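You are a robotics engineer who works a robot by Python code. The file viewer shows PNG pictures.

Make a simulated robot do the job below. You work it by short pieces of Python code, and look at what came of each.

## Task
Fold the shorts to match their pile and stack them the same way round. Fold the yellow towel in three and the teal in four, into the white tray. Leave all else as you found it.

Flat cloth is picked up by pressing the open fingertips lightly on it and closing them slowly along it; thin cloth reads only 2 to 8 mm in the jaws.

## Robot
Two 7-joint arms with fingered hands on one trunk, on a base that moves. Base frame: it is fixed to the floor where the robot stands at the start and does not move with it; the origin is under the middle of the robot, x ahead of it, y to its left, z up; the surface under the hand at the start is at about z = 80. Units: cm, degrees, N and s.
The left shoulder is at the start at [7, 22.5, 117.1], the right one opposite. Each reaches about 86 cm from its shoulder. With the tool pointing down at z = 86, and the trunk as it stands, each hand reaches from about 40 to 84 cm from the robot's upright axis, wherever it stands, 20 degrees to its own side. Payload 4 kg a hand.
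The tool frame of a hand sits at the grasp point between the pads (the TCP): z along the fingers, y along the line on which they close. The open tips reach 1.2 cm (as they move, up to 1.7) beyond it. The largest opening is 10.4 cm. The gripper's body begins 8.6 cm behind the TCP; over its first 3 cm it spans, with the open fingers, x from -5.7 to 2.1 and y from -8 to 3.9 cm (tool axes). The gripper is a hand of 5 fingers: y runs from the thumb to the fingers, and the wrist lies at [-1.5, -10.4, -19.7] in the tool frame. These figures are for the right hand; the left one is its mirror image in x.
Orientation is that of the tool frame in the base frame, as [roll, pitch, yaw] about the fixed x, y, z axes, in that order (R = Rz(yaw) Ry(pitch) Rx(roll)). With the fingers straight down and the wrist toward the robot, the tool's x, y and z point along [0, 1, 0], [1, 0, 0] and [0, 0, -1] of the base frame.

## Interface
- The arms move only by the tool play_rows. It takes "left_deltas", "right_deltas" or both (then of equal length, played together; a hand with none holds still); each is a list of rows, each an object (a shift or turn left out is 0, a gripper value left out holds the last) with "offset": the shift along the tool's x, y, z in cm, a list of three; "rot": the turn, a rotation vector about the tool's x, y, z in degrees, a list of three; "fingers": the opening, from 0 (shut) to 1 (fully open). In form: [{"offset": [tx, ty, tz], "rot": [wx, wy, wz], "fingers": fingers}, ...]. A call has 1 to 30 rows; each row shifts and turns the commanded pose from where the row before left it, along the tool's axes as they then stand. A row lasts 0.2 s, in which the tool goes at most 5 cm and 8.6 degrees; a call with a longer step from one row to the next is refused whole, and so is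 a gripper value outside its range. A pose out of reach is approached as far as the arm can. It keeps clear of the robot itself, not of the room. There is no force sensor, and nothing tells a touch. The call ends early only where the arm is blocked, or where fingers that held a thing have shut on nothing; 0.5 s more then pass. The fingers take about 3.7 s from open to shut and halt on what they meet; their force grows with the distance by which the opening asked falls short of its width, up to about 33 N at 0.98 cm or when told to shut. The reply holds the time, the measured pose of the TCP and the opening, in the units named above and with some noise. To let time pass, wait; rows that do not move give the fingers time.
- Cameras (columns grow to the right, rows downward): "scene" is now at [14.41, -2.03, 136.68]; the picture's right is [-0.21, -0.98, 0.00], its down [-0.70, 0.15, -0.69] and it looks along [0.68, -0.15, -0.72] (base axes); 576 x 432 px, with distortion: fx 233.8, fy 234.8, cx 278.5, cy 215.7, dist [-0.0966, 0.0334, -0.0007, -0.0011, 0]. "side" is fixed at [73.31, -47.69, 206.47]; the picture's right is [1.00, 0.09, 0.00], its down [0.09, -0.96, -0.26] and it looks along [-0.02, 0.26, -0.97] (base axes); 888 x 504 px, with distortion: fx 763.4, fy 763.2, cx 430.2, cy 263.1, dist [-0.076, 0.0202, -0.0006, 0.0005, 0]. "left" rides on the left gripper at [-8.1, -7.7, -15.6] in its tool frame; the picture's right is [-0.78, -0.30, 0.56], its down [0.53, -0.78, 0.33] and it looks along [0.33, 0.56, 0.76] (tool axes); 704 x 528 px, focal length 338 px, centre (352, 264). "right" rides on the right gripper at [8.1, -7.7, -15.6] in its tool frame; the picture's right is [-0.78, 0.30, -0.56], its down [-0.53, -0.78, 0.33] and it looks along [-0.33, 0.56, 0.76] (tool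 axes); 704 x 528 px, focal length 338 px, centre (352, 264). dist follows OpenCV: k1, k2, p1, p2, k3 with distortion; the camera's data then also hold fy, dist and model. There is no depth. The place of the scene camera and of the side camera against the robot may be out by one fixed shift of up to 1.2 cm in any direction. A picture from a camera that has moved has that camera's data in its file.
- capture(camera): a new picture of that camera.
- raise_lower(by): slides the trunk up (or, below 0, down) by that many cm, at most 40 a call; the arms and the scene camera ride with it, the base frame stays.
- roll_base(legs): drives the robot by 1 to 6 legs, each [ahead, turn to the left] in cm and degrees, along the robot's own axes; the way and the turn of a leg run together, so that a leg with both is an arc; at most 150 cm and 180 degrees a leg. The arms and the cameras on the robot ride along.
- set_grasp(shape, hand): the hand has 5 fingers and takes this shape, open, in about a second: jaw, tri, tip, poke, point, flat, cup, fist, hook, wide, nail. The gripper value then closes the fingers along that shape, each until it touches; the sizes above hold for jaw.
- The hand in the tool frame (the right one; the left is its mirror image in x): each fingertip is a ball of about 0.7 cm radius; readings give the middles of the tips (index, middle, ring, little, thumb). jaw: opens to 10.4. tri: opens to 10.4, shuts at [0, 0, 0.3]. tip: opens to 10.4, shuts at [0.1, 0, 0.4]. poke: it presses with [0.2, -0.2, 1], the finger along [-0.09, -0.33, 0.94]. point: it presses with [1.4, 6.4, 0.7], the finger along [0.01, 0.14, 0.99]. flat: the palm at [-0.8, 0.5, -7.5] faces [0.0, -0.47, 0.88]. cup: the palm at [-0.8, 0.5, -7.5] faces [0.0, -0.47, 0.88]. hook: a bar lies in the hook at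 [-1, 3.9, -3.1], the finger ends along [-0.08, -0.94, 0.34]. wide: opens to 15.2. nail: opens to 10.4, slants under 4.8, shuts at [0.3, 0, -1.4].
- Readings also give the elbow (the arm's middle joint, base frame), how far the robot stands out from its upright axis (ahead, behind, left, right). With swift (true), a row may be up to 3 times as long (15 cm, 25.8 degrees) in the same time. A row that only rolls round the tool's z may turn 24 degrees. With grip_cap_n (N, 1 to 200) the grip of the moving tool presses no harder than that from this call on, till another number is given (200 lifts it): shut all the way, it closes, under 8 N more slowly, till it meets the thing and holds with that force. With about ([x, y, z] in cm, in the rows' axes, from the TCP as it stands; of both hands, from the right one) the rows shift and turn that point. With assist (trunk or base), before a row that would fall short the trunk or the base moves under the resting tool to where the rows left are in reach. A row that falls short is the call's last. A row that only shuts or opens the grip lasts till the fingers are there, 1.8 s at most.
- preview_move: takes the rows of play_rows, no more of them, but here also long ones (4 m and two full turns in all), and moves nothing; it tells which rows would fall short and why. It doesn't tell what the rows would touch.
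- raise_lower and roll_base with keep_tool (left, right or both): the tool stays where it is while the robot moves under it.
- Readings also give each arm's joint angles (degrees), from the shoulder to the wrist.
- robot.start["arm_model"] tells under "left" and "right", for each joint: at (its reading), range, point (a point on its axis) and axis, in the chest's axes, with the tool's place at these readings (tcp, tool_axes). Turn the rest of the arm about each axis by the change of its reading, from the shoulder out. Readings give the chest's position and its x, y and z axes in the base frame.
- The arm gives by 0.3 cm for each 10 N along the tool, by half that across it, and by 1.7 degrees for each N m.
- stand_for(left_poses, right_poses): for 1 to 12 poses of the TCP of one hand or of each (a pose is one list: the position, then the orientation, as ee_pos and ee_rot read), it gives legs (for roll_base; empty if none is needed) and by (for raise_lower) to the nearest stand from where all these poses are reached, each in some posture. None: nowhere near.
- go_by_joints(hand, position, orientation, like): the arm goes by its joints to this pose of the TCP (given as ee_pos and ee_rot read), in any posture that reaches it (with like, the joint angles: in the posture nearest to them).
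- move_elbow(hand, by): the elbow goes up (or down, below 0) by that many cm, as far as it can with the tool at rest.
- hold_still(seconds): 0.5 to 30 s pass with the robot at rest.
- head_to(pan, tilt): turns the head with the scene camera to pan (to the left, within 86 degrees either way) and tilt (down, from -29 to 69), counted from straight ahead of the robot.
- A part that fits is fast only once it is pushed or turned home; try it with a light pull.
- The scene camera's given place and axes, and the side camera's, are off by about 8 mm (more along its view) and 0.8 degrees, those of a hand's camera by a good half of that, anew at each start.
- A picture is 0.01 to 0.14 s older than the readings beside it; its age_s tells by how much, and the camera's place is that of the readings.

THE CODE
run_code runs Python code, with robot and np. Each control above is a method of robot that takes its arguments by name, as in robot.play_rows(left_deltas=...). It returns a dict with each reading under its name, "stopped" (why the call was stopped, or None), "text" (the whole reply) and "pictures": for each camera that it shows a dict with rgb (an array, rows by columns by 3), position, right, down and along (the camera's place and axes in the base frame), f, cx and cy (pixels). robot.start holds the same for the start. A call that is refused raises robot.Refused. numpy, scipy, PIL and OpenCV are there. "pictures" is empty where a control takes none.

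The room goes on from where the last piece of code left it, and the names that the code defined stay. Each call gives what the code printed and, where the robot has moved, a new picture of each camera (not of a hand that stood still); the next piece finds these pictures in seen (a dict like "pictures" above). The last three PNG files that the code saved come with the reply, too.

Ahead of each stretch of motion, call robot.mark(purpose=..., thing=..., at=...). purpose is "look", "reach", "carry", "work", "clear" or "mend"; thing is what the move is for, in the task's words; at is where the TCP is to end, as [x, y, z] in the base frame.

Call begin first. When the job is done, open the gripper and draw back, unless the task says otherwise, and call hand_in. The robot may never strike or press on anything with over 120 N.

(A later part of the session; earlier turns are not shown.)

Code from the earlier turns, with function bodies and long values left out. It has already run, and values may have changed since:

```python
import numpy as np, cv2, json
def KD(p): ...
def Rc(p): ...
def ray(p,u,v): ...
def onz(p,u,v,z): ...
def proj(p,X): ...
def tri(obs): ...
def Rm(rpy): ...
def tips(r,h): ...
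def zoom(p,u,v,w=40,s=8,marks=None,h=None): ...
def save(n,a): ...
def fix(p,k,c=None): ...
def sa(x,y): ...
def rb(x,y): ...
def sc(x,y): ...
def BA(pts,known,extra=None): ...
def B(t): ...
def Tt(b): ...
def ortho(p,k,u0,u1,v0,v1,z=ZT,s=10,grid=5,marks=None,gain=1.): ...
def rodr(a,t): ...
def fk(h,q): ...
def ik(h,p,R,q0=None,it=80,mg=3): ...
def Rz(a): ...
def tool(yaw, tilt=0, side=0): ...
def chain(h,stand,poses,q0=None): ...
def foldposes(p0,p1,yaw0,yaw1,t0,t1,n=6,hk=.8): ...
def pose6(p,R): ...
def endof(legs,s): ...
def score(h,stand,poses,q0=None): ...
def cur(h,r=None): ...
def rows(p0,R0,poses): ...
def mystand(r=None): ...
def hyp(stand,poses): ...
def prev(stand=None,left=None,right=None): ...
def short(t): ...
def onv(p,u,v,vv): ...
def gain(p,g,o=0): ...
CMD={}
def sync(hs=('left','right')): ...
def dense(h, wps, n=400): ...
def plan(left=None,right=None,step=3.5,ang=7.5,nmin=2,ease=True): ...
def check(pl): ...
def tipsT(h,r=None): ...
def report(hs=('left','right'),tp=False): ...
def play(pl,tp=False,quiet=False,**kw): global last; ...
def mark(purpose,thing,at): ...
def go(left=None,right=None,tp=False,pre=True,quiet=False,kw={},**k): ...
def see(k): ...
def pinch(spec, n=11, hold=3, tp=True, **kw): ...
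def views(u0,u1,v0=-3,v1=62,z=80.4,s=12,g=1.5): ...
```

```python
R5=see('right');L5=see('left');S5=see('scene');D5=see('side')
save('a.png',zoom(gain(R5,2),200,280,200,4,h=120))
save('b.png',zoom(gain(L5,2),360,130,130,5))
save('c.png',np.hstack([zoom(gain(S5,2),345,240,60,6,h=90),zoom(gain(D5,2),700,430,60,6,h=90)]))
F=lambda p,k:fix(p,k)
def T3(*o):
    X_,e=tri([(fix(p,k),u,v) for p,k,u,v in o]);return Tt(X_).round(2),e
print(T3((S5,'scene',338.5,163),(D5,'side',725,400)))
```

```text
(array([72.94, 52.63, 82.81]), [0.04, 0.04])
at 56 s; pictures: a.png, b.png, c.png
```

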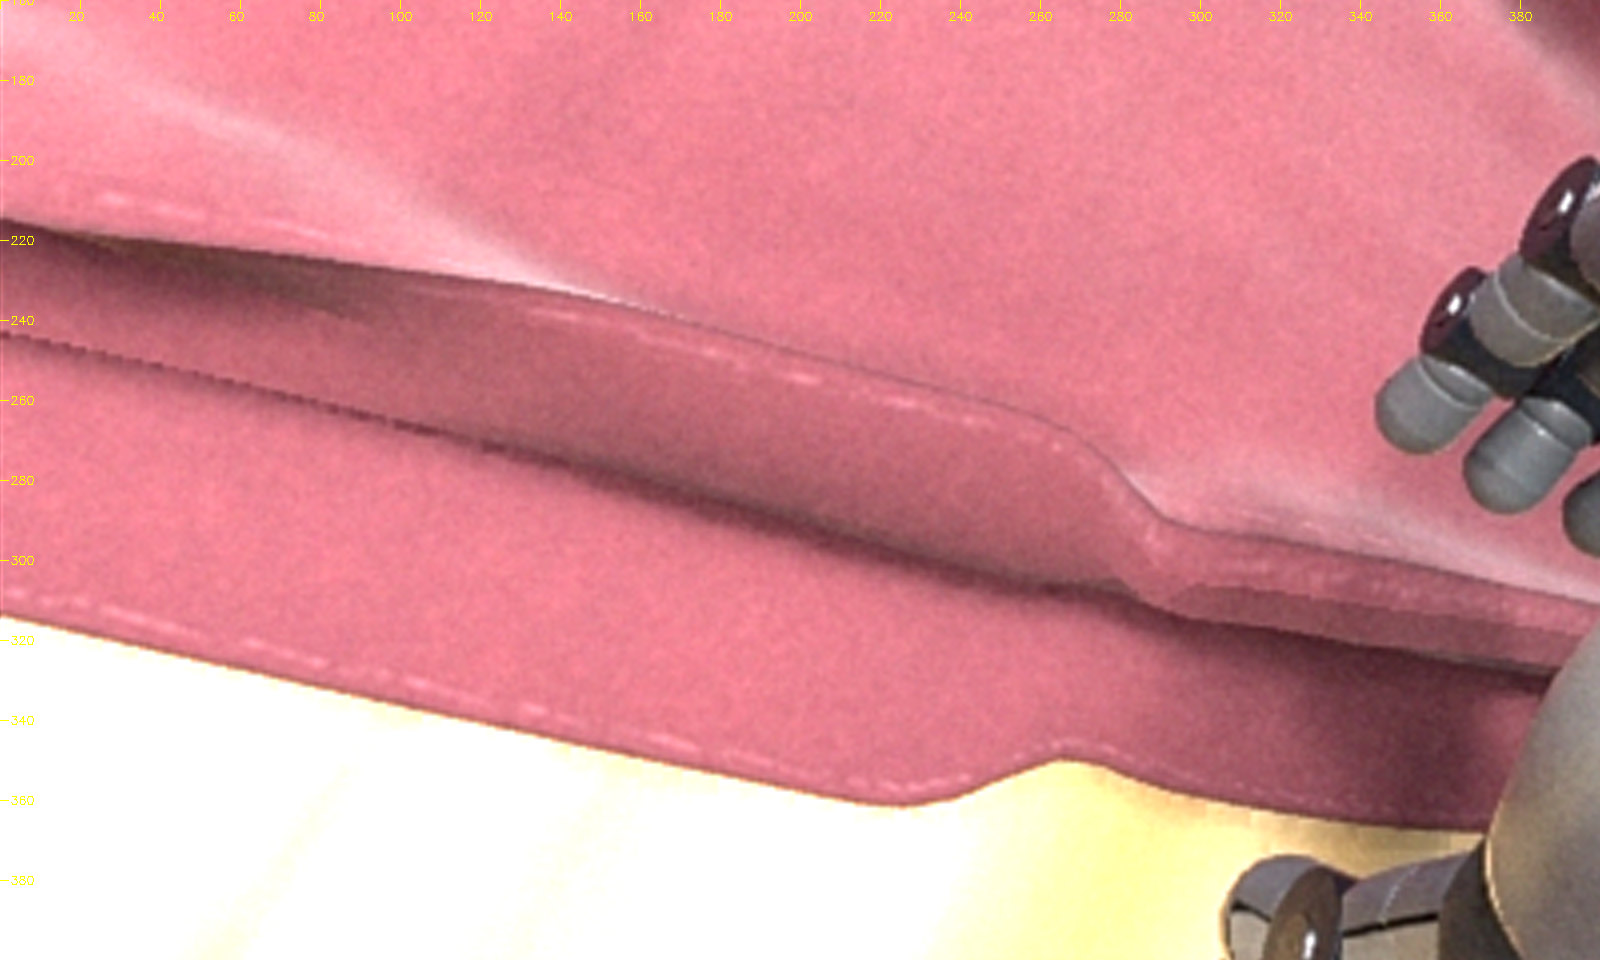

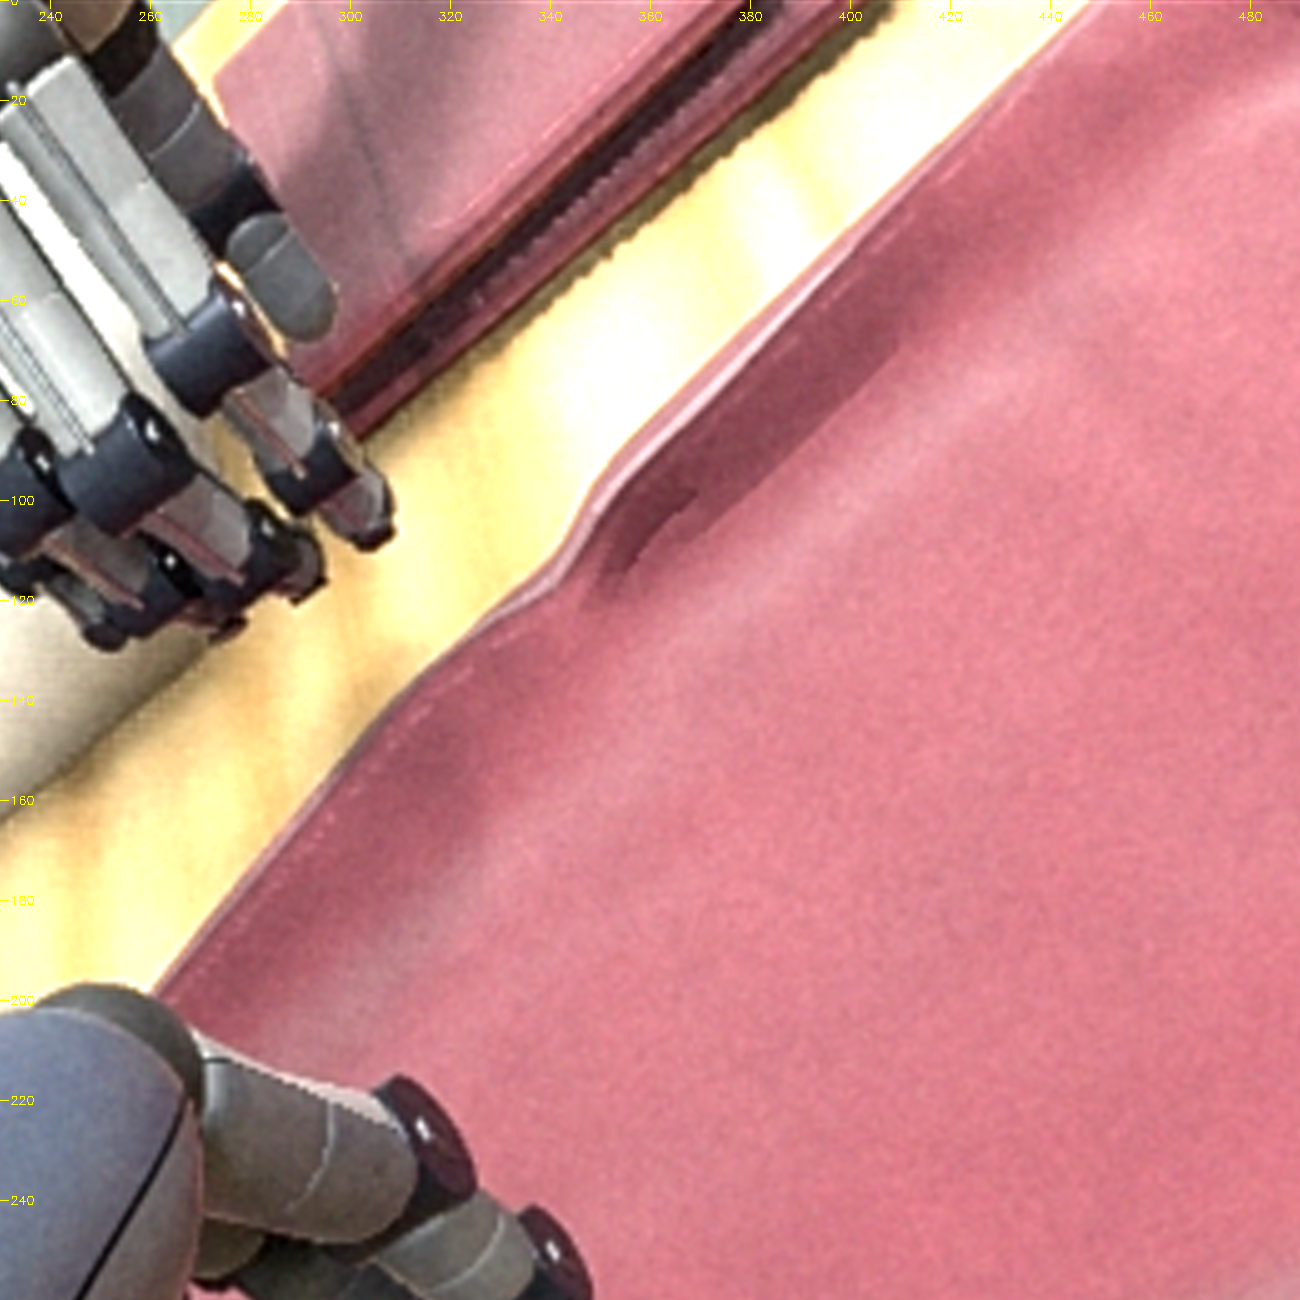

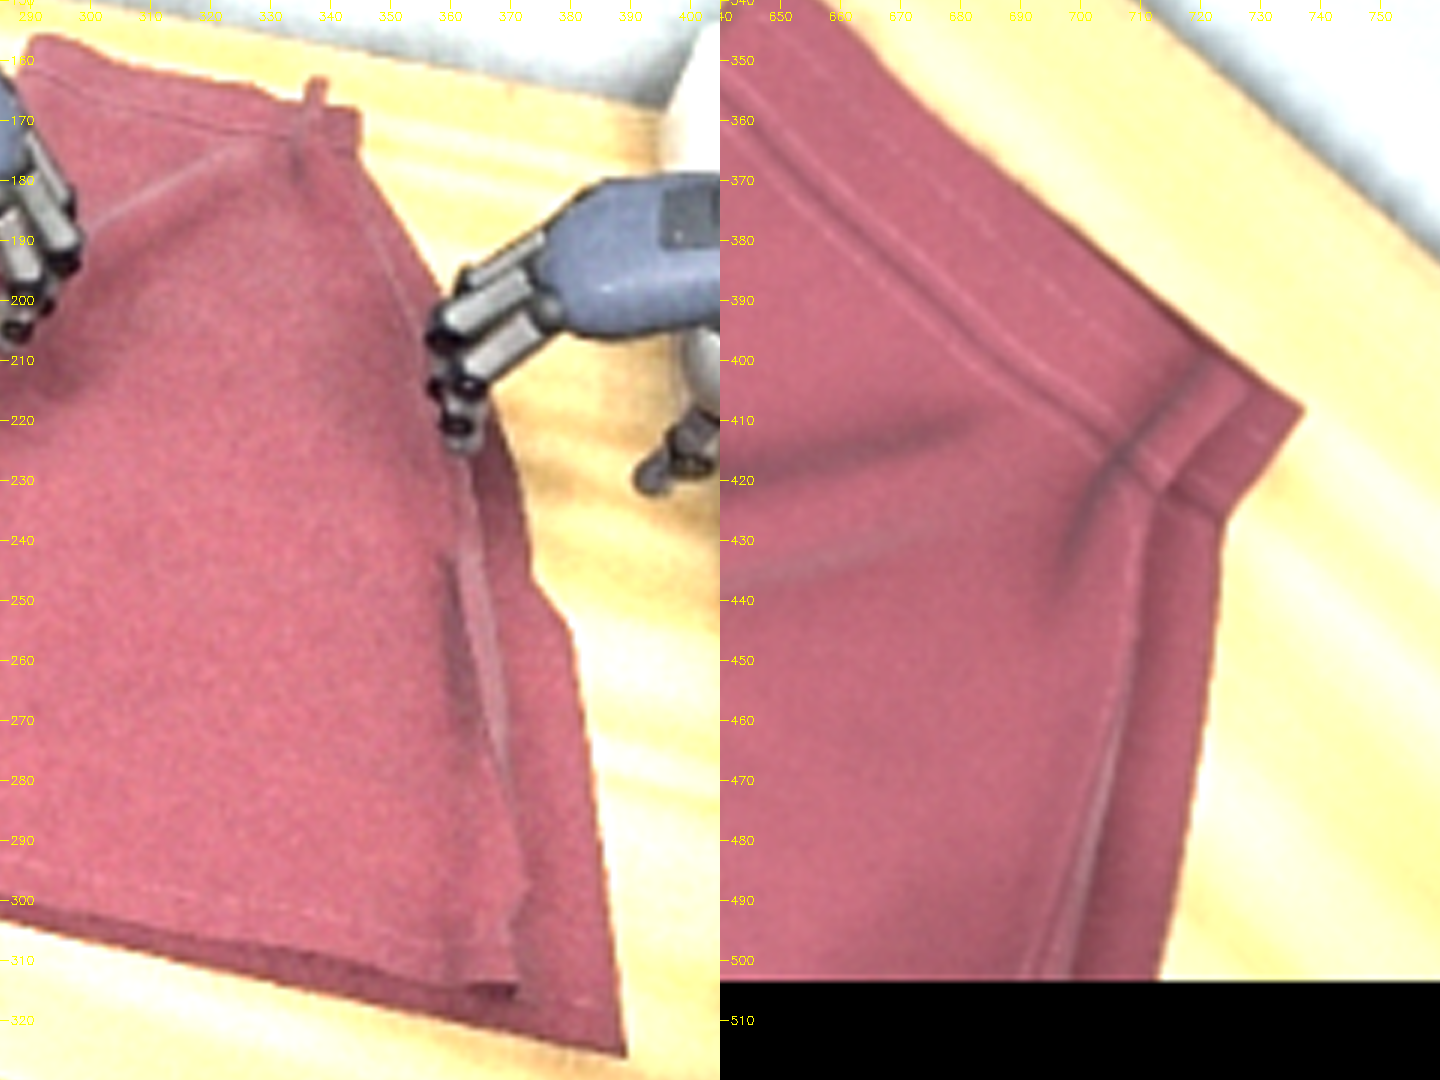

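```python
mark('reach','shorts',[58.3,26.5,81.2])
RL=tool(3,3,0);RR=tool(180,2,0)
go(left=[([58.3,26.5,83.5],RL,.3),([58.3,26.5,81.2],RL,.3)],right=[([83.4,26.7,84],RR,.58),([83.3,26.7,81.3],RR,.58)],step=1.5,tp=True)
pinch({'left':(1.4,0)},n=8)
```

```text
left at [58.34 26.45 81.44] err [ 0.04 -0.05  0.24] rot err [ 0.  -0.1 -0. ] open 3.19 elbow [ 31.   1. 100.]
   tips [[60.59, 25.97, 81.14], [60.61, 27.65, 81.14], [60.49, 29.38, 81.63], [60.48, 30.84, 82.8], [55.97, 26.32, 80.97]] 
   tool [[-0.6, 2.2, 0.42], [1.08, 2.31, 0.43], [2.81, 2.31, -0.07], [4.27, 2.43, -1.23], [-0.01, -2.39, 0.34]]
right at [83.32 26.77 81.41] err [0.02 0.07 0.11] rot err [0.1 0.  0.2] open 5.88 elbow [113.   5.  92.]
   tips [[79.64, 26.12, 81.17], [79.58, 27.88, 81.15], [79.62, 29.57, 81.6], [79.44, 31.03, 82.69], [87.11, 26.83, 80.95]] 
   tool [[0.64, 3.67, 0.37], [-1.12, 3.72, 0.39], [-2.81, 3.69, -0.06], [-4.27, 3.91, -1.14], [-0.05, -3.81, 0.33]]
left at [59.63 26.62 81.55] err [-0.07  0.05  0.35] rot err [ 0.  -0.1  0.1] open 0.58 elbow [ 31.   1. 100.]
   tips [[60.97, 26.1, 81.2], [60.63, 27.84, 81.2], [60.03, 29.44, 81.46], [60.0, 30.99, 82.8], [59.56, 26.46, 81.64]] 
   tool [[-0.59, 1.29, 0.42], [1.16, 1.04, 0.41], [2.79, 0.54, 0.12], [4.34, 0.67, -1.22], [-0.16, -0.07, -0.09]]
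at 61 s; pictures: scene, right, left, side
```

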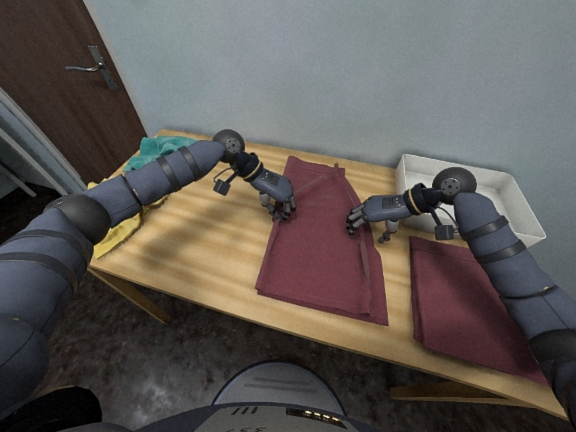

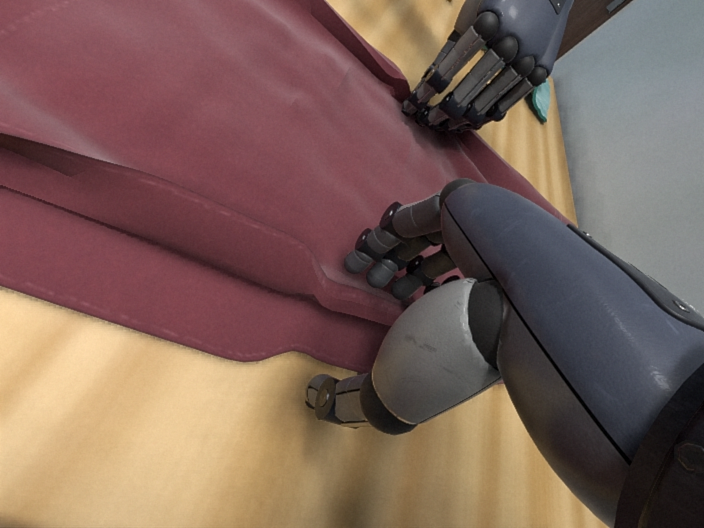

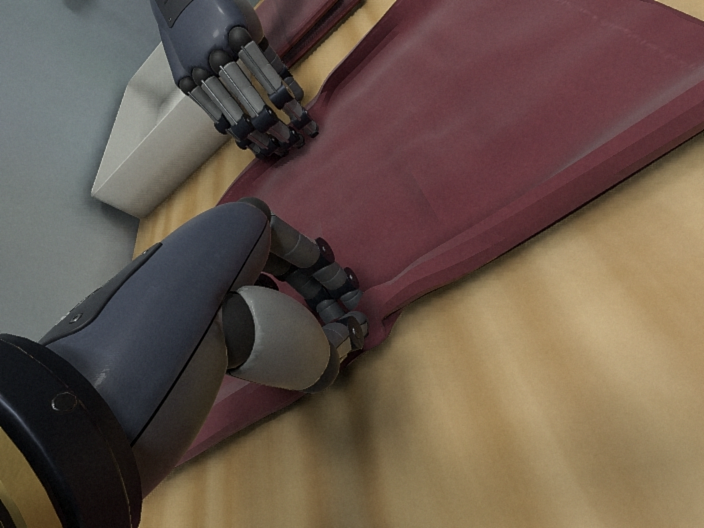

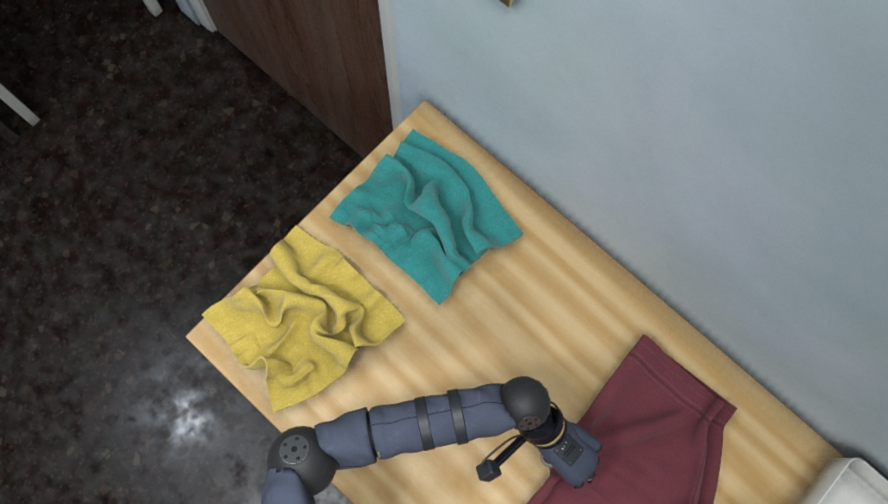

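```python
mark('reach','shorts',[82.8,26.7,81.2])
p,R=CMD['right']
pl={'right':[(p+[0.24*(i+1),0,0],R,.58-.046*(i+1)) for i in range(5)]}
play(pl,True)
q=see('right');save('a.png',zoom(gain(q,2),260,300,160,4,h=110))
pinch({'right':(1.6,-.12)},n=9)
save('b.png',np.hstack([zoom(gain(see('right'),2),320,320,80,5),zoom(gain(see('left'),2),350,320,60,5,h=80)]))
```

```text
right at [84.35 26.68 81.47] err [-0.15 -0.02  0.17] rot err [0.1 0.2 0.3] open 4.03 elbow [114.   5.  92.]
   tips [[81.5, 26.06, 81.2], [81.41, 27.81, 81.15], [81.74, 29.49, 81.61], [81.57, 30.86, 82.8], [86.92, 26.67, 81.07]] 
   tool [[0.61, 2.84, 0.38], [-1.14, 2.92, 0.43], [-2.82, 2.6, -0.04], [-4.2, 2.81, -1.22], [0.02, -2.59, 0.3]]
right at [82.84 26.72 81.51] err [-0.06  0.02  0.33] rot err [0.2 0.1 0.2] open 0.0 elbow [113.   5.  92.]
   tips [[81.76, 26.08, 81.07], [82.44, 27.9, 81.18], [82.63, 29.46, 81.41], [82.32, 30.98, 82.73], [82.98, 26.71, 81.17]] 
   tool [[0.64, 1.06, 0.48], [-1.18, 0.38, 0.35], [-2.74, 0.2, 0.12], [-4.26, 0.55, -1.19], [0.01, -0.15, 0.33]]
at 66 s; pictures: scene, right, side, a.png, b.png
```

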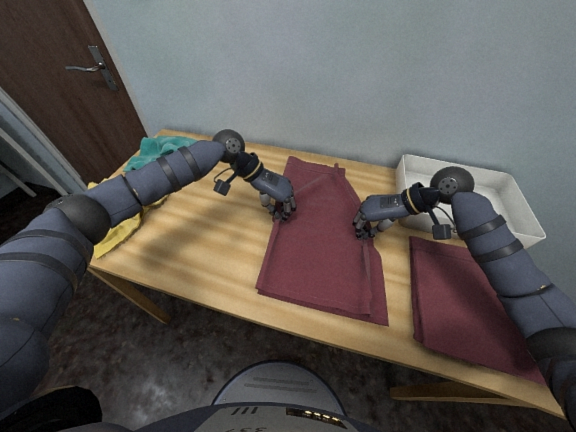

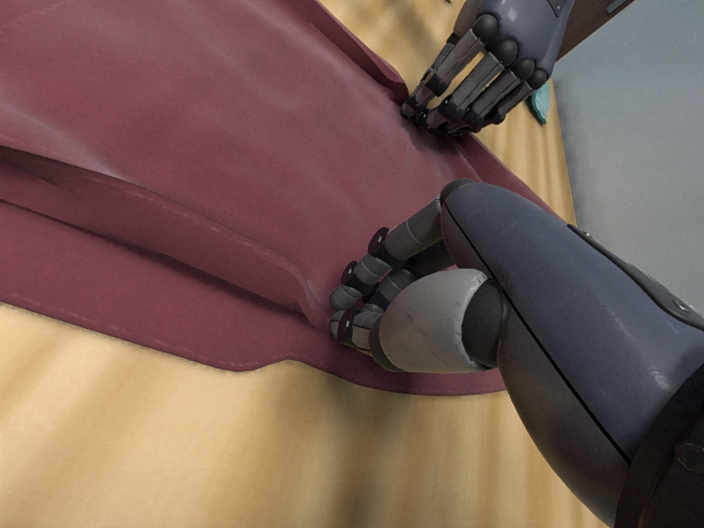

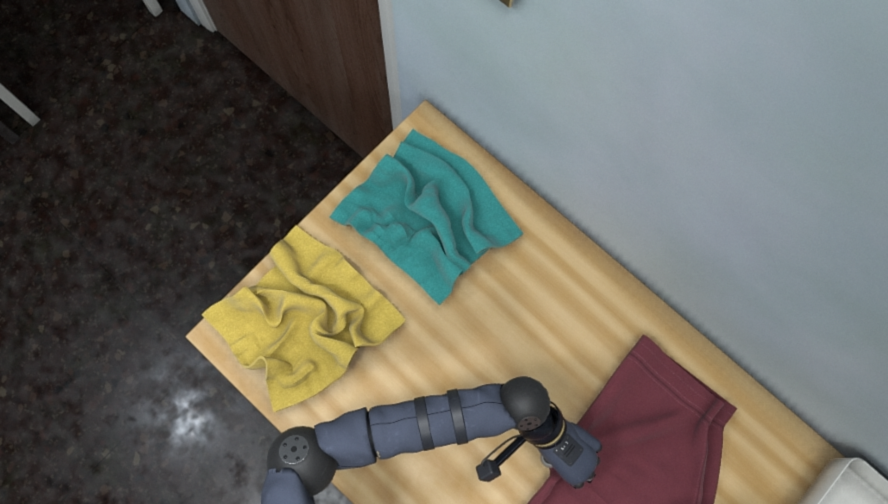

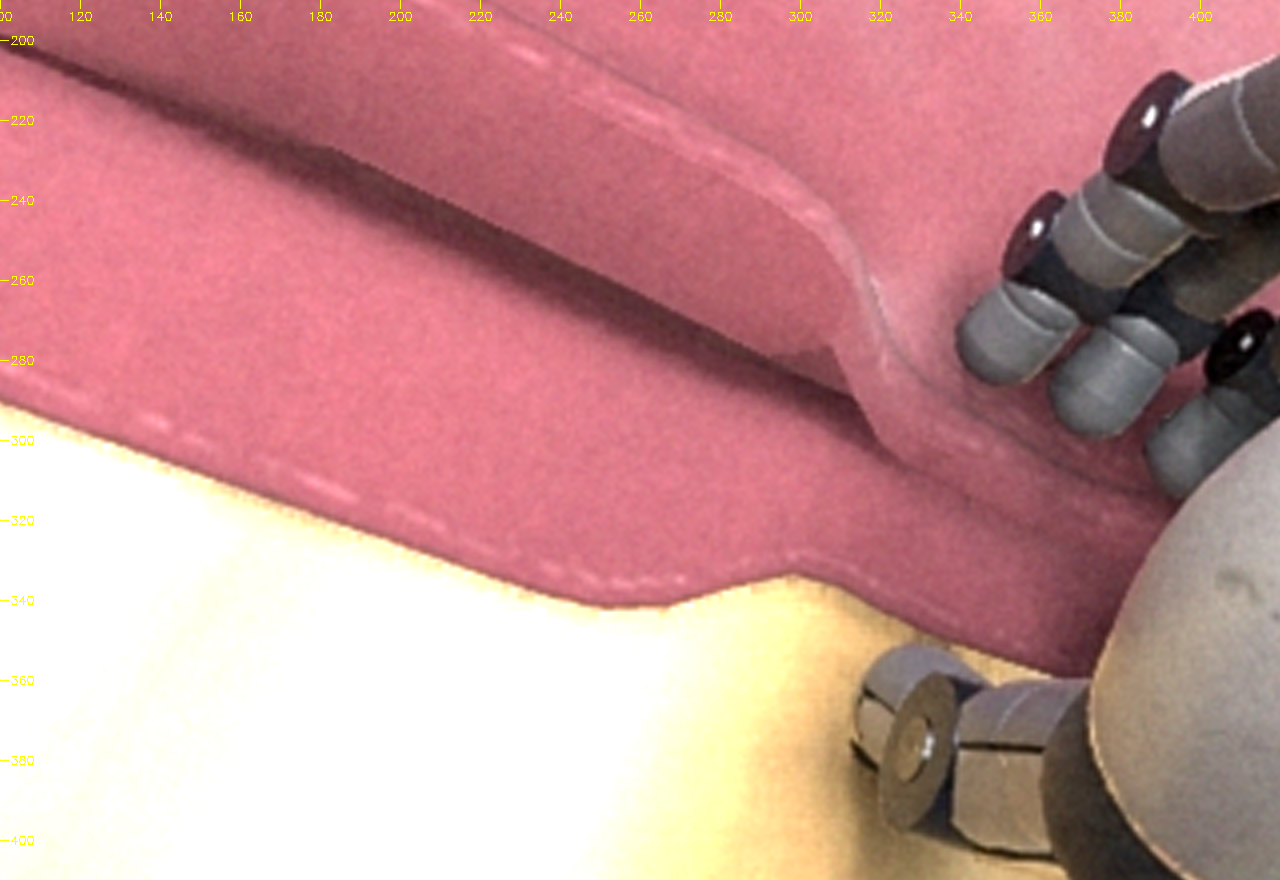

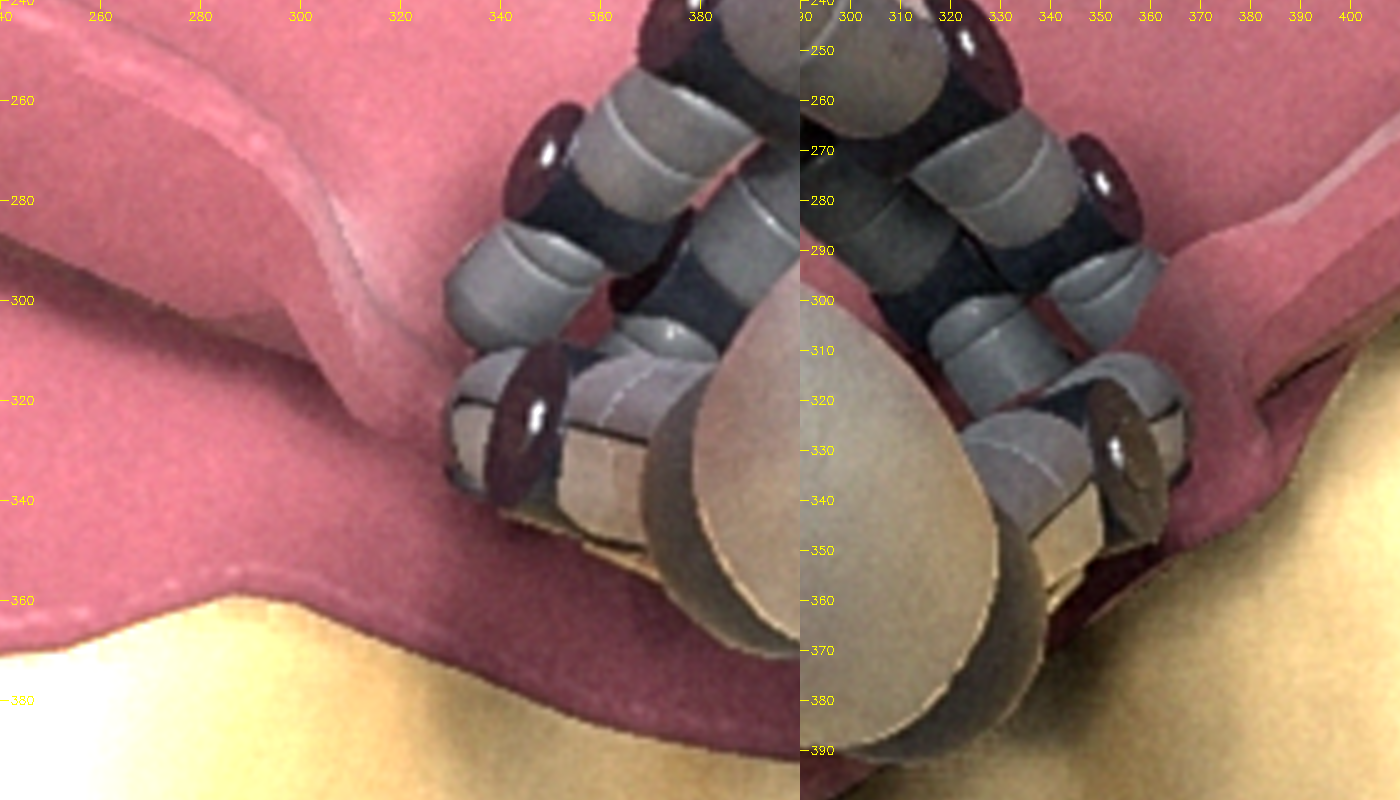

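```python
L6=see('left');R6=see('right')
save('a.png',zoom(gain(L6,2.2),380,300,130,5,h=110))
save('b.png',zoom(gain(R6,2.2),400,100,110,6,h=95))
save('c.png',np.hstack([ortho(L6,'left',52,68,14,36,80.4,40,grid=2,gain=2),ortho(R6,'right',76,92,14,36,80.2,40,grid=2,gain=2)]))
```

```text
at 66 s; pictures: a.png, b.png, c.png
```

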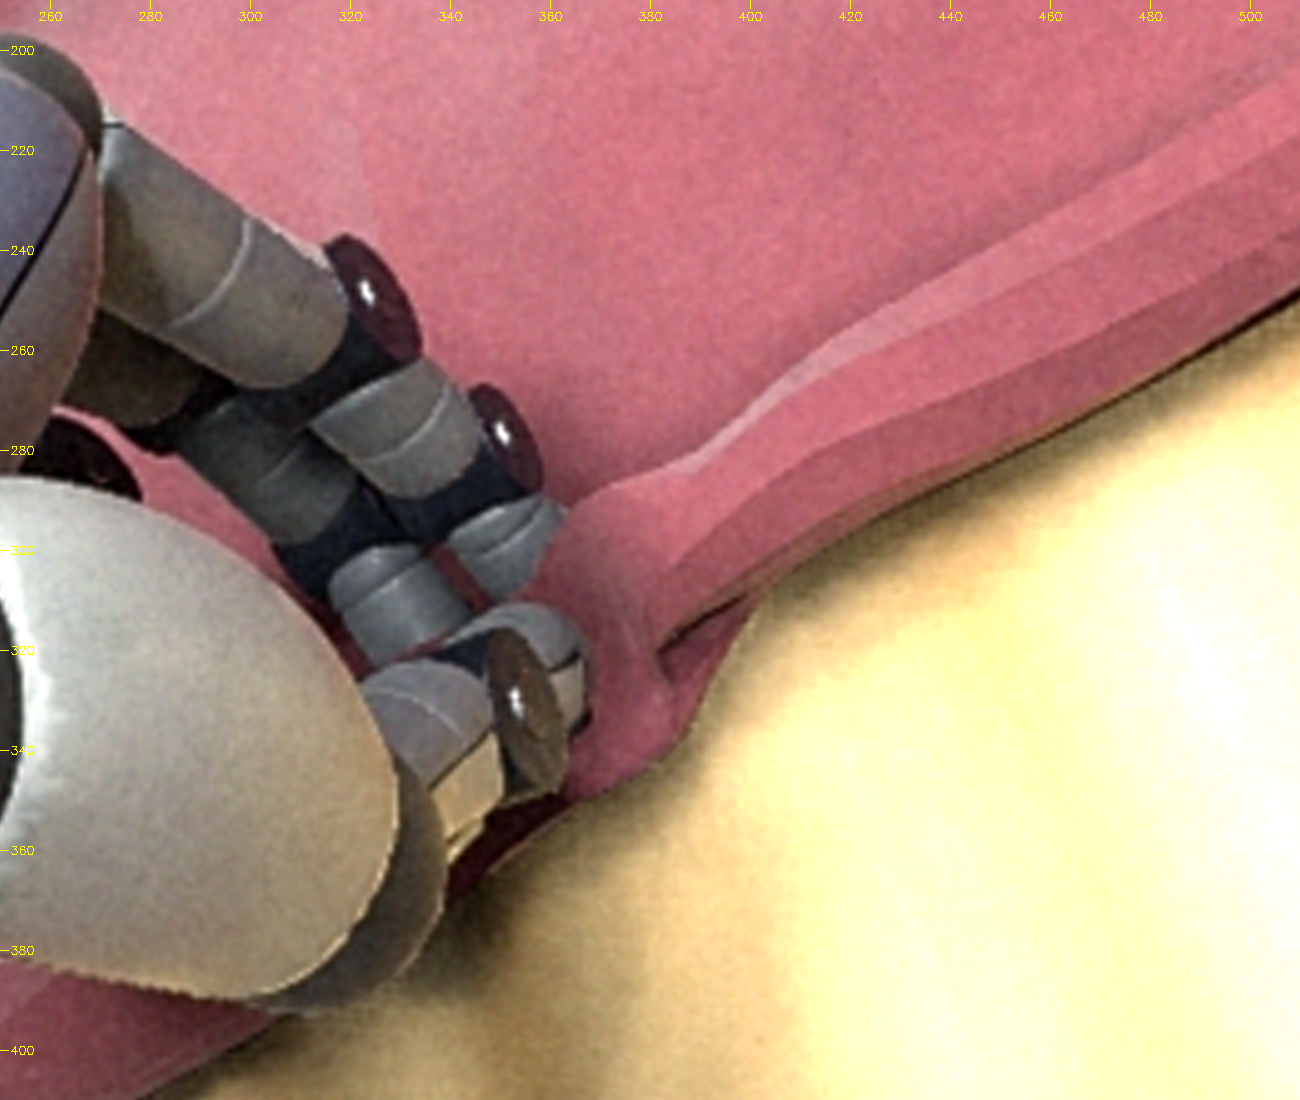

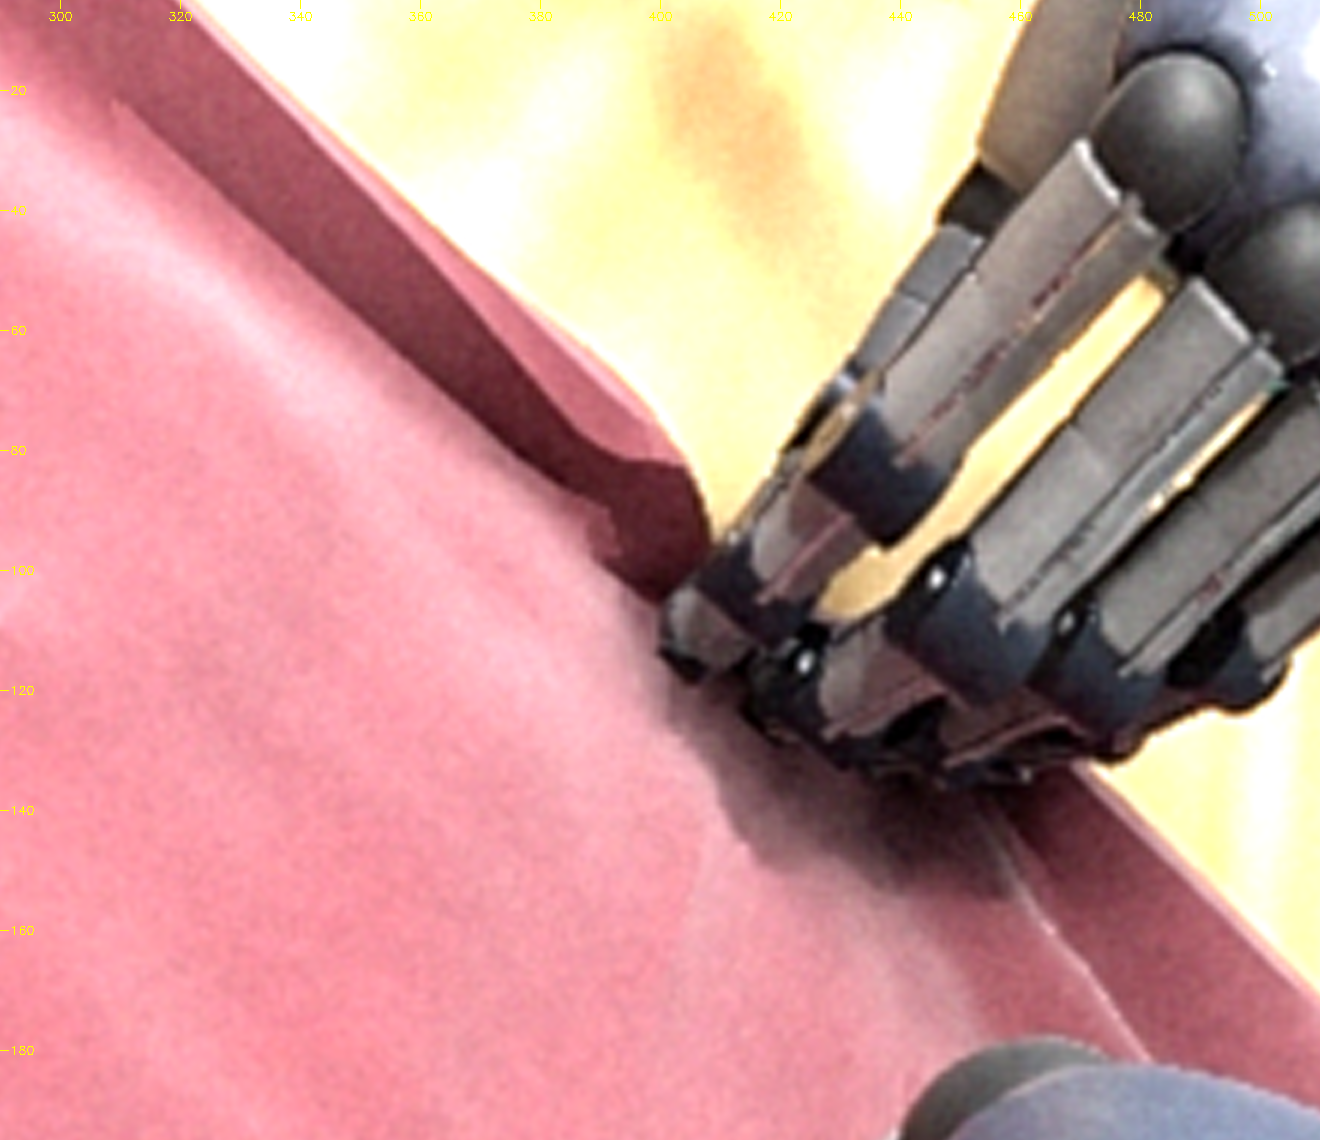

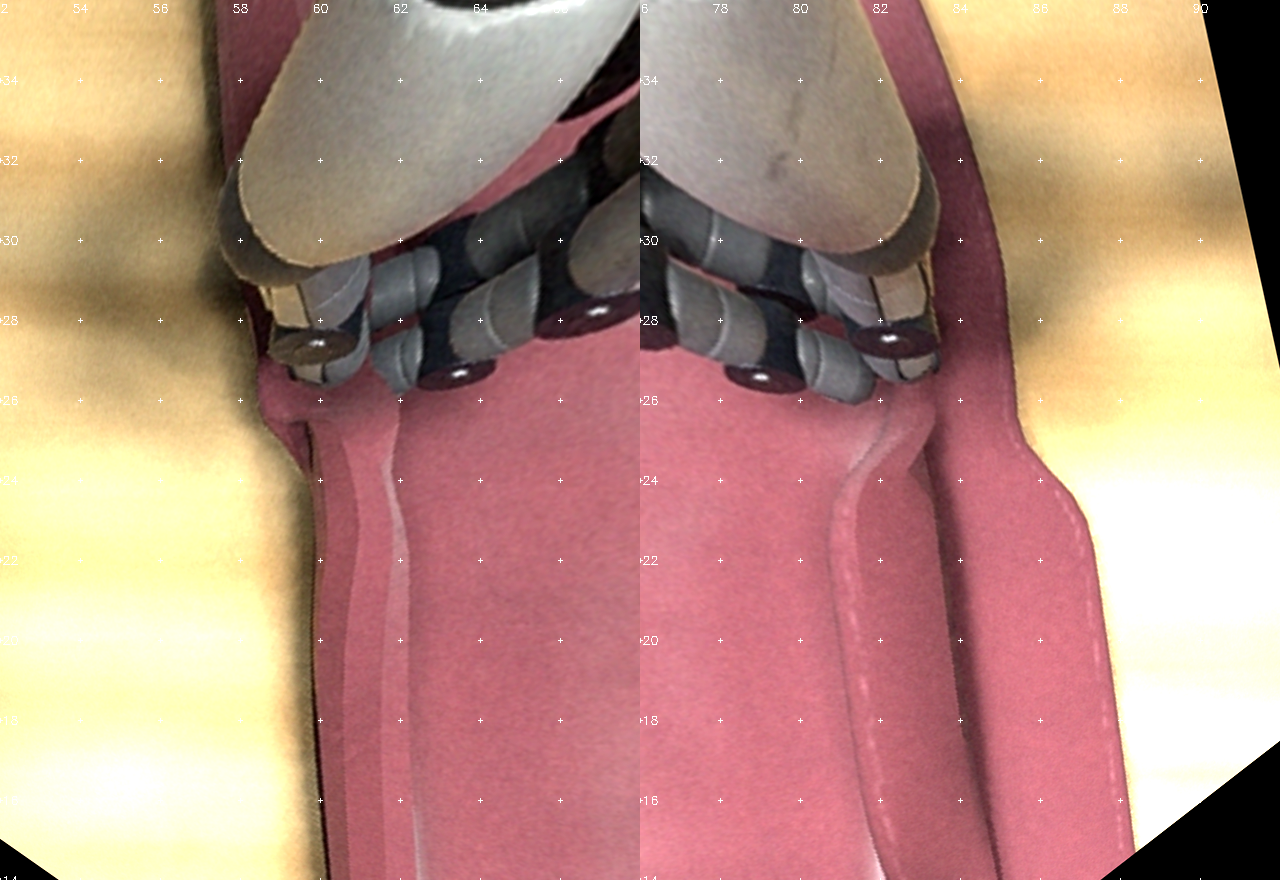

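```python
def tp_pose(th,fi,zt,zf,yaw=None,side=0):
    # commanded tip centres of thumb and fingers -> TCP pose and opening
    th=np.array([*th[:2],zt],float);fi=np.array([*fi[:2],zf],float);d=fi-th;L_=np.linalg.norm(d)
    if yaw is None: yaw=np.degrees(np.arctan2(d[1],d[0]))
    R=tool(yaw,np.degrees(np.arcsin((zf-zt+.09)/L_)),side)
    return ((th+fi)/2-R[:,2]*.365,R,float(np.clip((L_-1.5)/10.4,0,1)))
def sweep(th0,fi0,frac,zt,zf,n=10,hold=3,tmax=10,side=0):
    # close from tips th0/fi0; frac = share of the way made by the thumb
    th0=np.array(th0,float);fi0=np.array(fi0,float);d=fi0-th0;L_=np.linalg.norm(d);e=d/L_;w=L_-1.5;out=[]
    for i in range(1,n+1):
        s=i/n;th=th0+e*w*s*frac;fi=fi0-e*w*s*(1-frac);Ls=L_-w*s
        dz=np.clip(zf-zt,-Ls*np.sin(np.radians(tmax))-.09,Ls*np.sin(np.radians(tmax))-.09)
        z0=zt if dz>=0 else zf-dz
        p,R,f=tp_pose(th,fi,z0,z0+dz,side=side);out.append((p,R,f if i<n else 0.))
    return out+[out[-1]]*hold
mark('mend','shorts',[82.4,26.7,81])
th,fi=(85.0,26.7),(79.8,26.7)
a=tp_pose(th,fi,82.6,83.1);b=tp_pose(th,fi,80.65,81.1)
go(right=[(CMD['right'][0]+[0,0,1.6],CMD['right'][1],.1),a,b],step=1.2,tp=True)
save('a.png',zoom(gain(see('right'),2),320,320,100,5))
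```

```text
right at [82.46 26.75 81.51] err [0.03 0.05 0.27] rot err [ 0.2 -0.1  0.1] open 3.79 elbow [113.   5.  91.]
   tips [[79.95, 26.15, 81.36], [79.96, 27.85, 81.38], [79.94, 29.46, 81.79], [79.78, 30.97, 82.97], [85.01, 26.81, 81.0]] 
   tool [[0.6, 2.49, 0.4], [-1.1, 2.48, 0.39], [-2.71, 2.54, -0.01], [-4.23, 2.81, -1.17], [-0.05, -2.58, 0.25]]
at 68 s; pictures: scene, right, side, a.png
```

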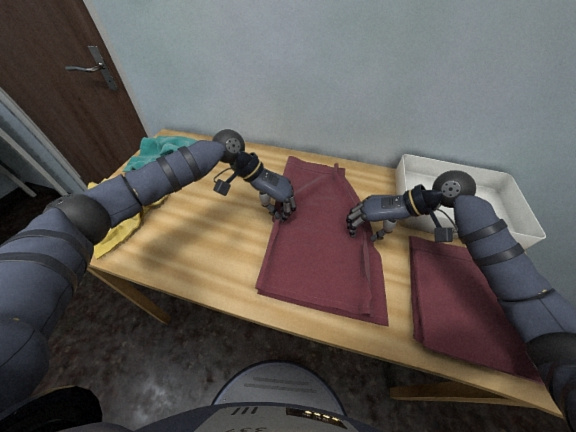

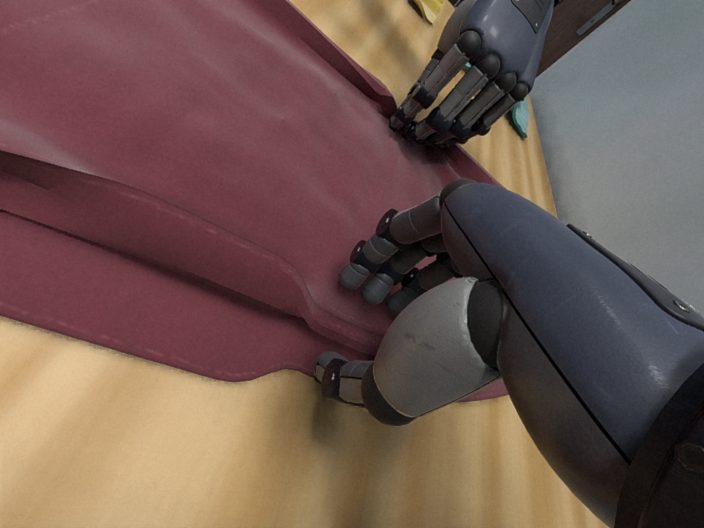

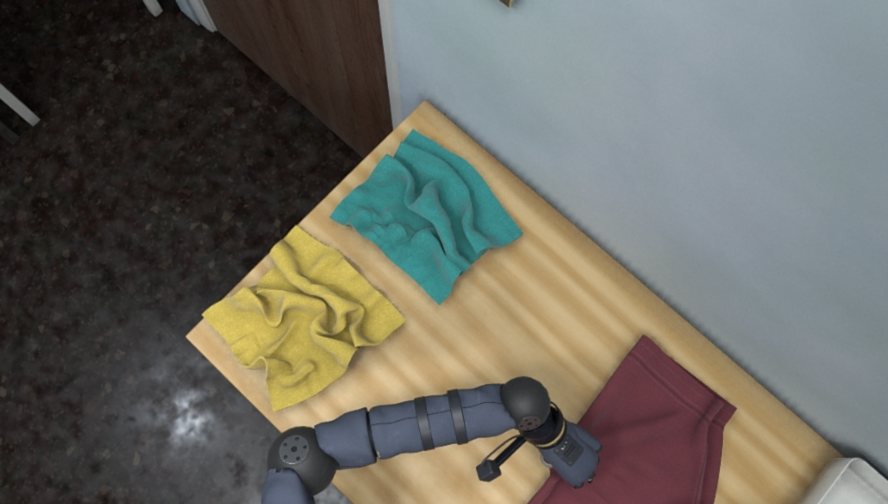

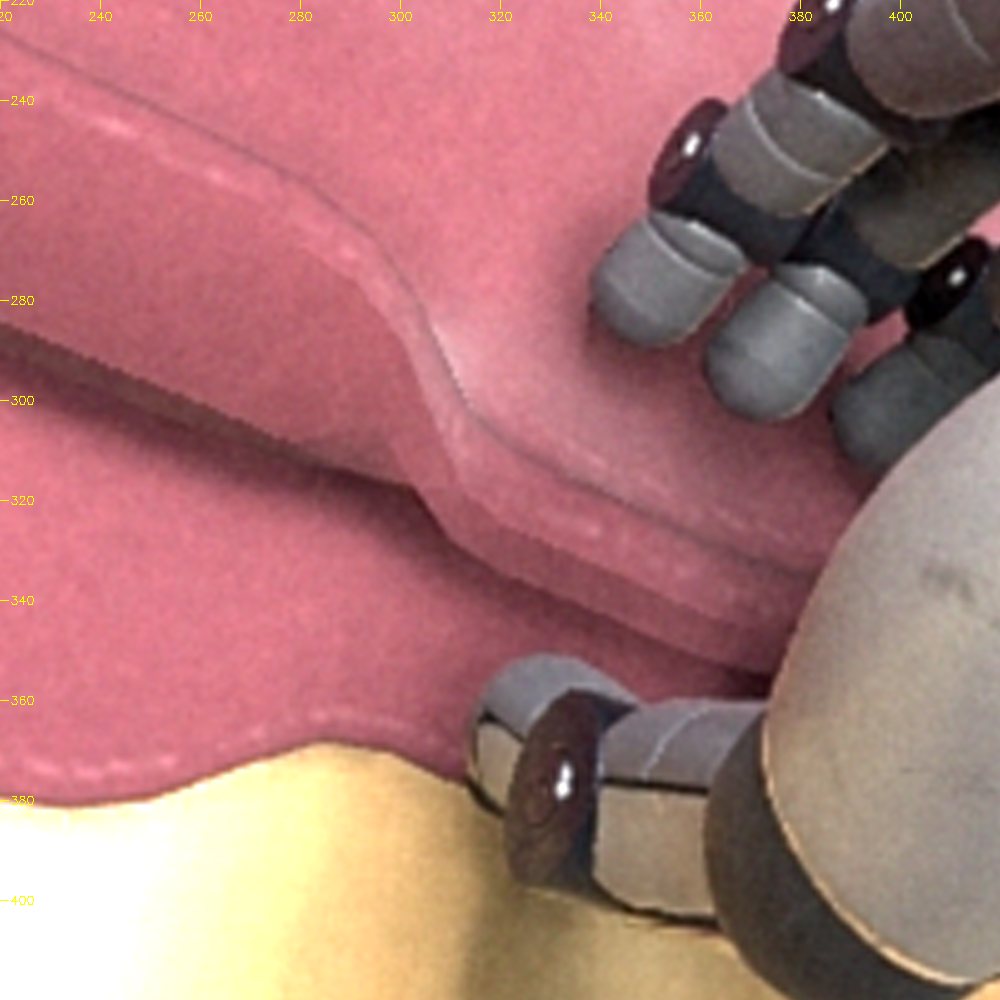

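```python
mark('mend','shorts',[81.2,26.7,81])
play({'right':sweep(th,fi,.8,80.65,80.95,n=11)},True)
save('a.png',np.hstack([zoom(gain(see('right'),2),320,320,80,5),zoom(gain(see('left'),2),300,130,60,5,h=80)]))
```

```text
right at [81.3  26.72 81.47] err [-0.06  0.02  0.38] rot err [0.1 0.1 0.2] open 0.74 elbow [112.   4.  90.]
   tips [[79.91, 26.05, 81.31], [80.07, 27.69, 81.36], [80.44, 29.52, 81.52], [80.73, 31.05, 82.86], [81.37, 26.57, 81.52]] 
   tool [[0.66, 1.34, 0.4], [-0.98, 1.19, 0.32], [-2.81, 0.85, 0.1], [-4.34, 0.79, -1.26], [0.15, -0.06, -0.06]]
at 72 s; pictures: scene, right, side, a.png
```

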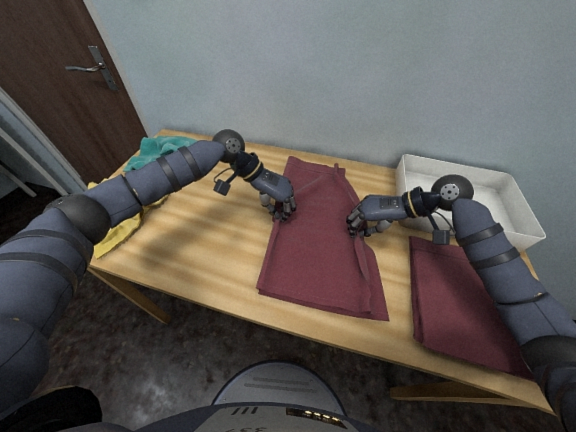

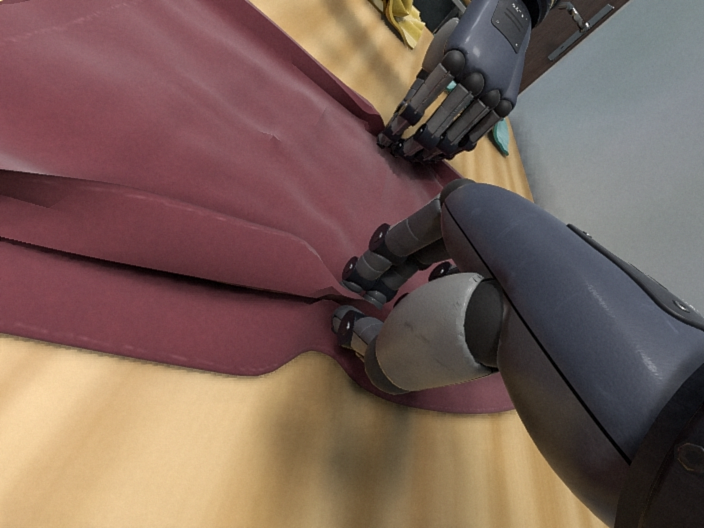

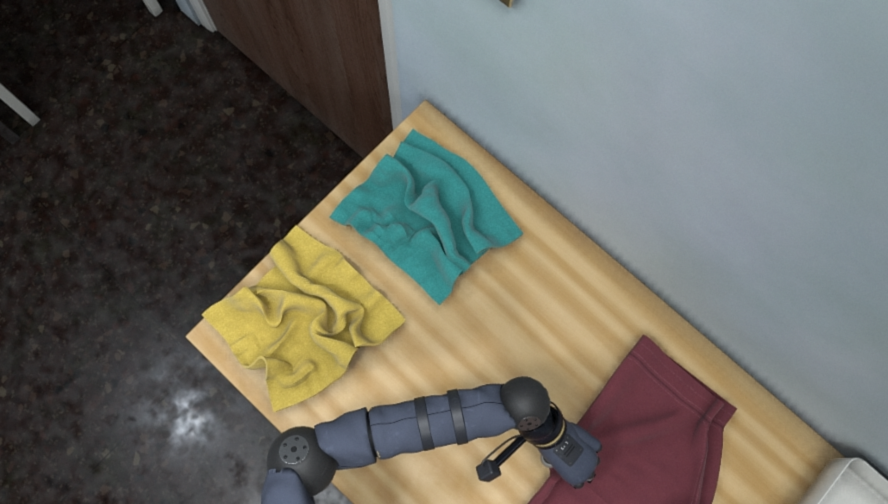

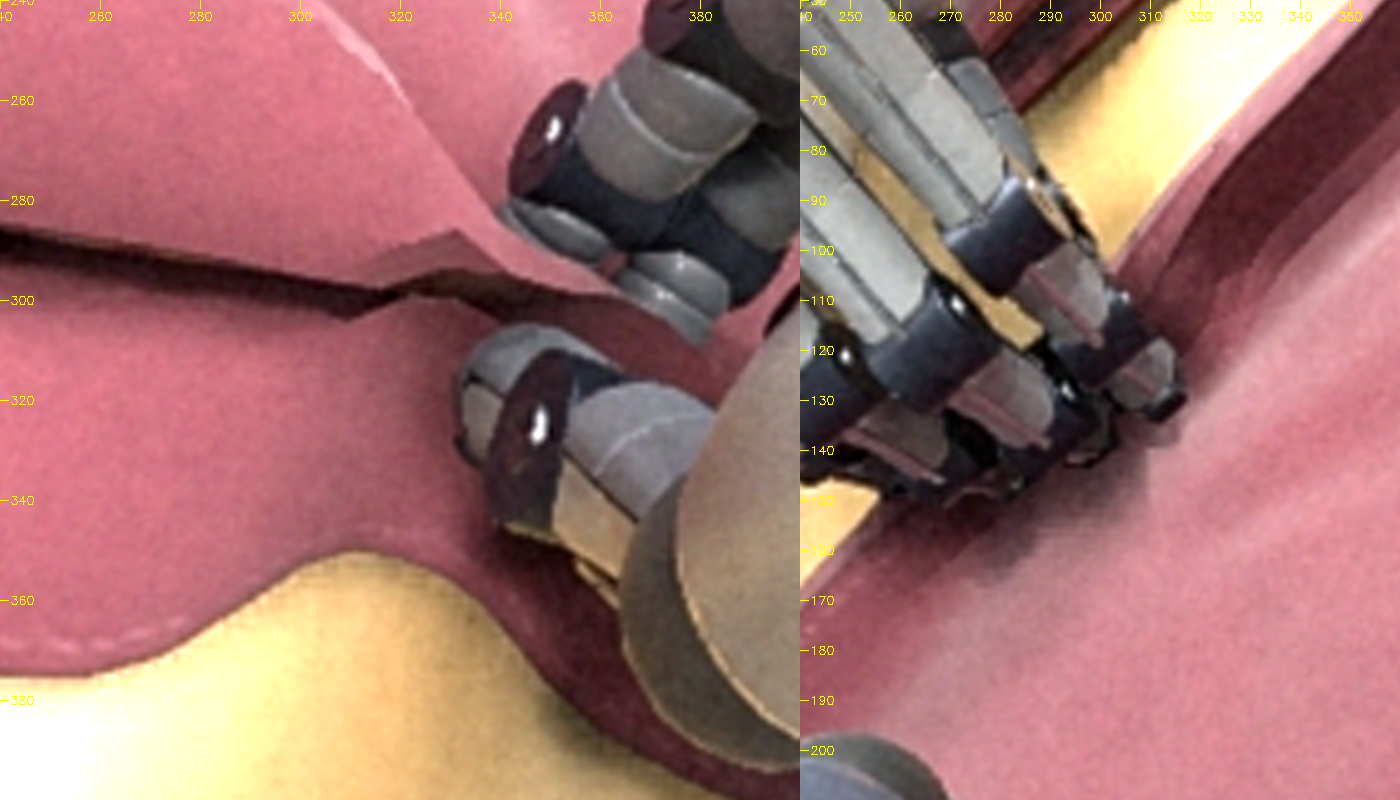

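```python
mark('work','shorts',[71,25,96])
go(left=[([59.7,26.6,85],tool(2,5,0)),([60.2,25.5,95],tool(0,12,0))],right=[([81.5,26.7,85],tool(180,10,0)),([82.3,25.5,95],tool(180,14,0))],step=2.2)
```

```text
left at [60.12 25.56 94.96] err [-0.08  0.06 -0.04] rot err [-0.3 -0.   0.1] open 0.55 elbow [ 30.   2. 104.]
right at [82.27 25.54 94.94] err [-0.03  0.04 -0.06] rot err [-0.   0.2  0.1] open 0.38 elbow [114.   7.  94.]
at 74 s; pictures: scene, right, left, side
```

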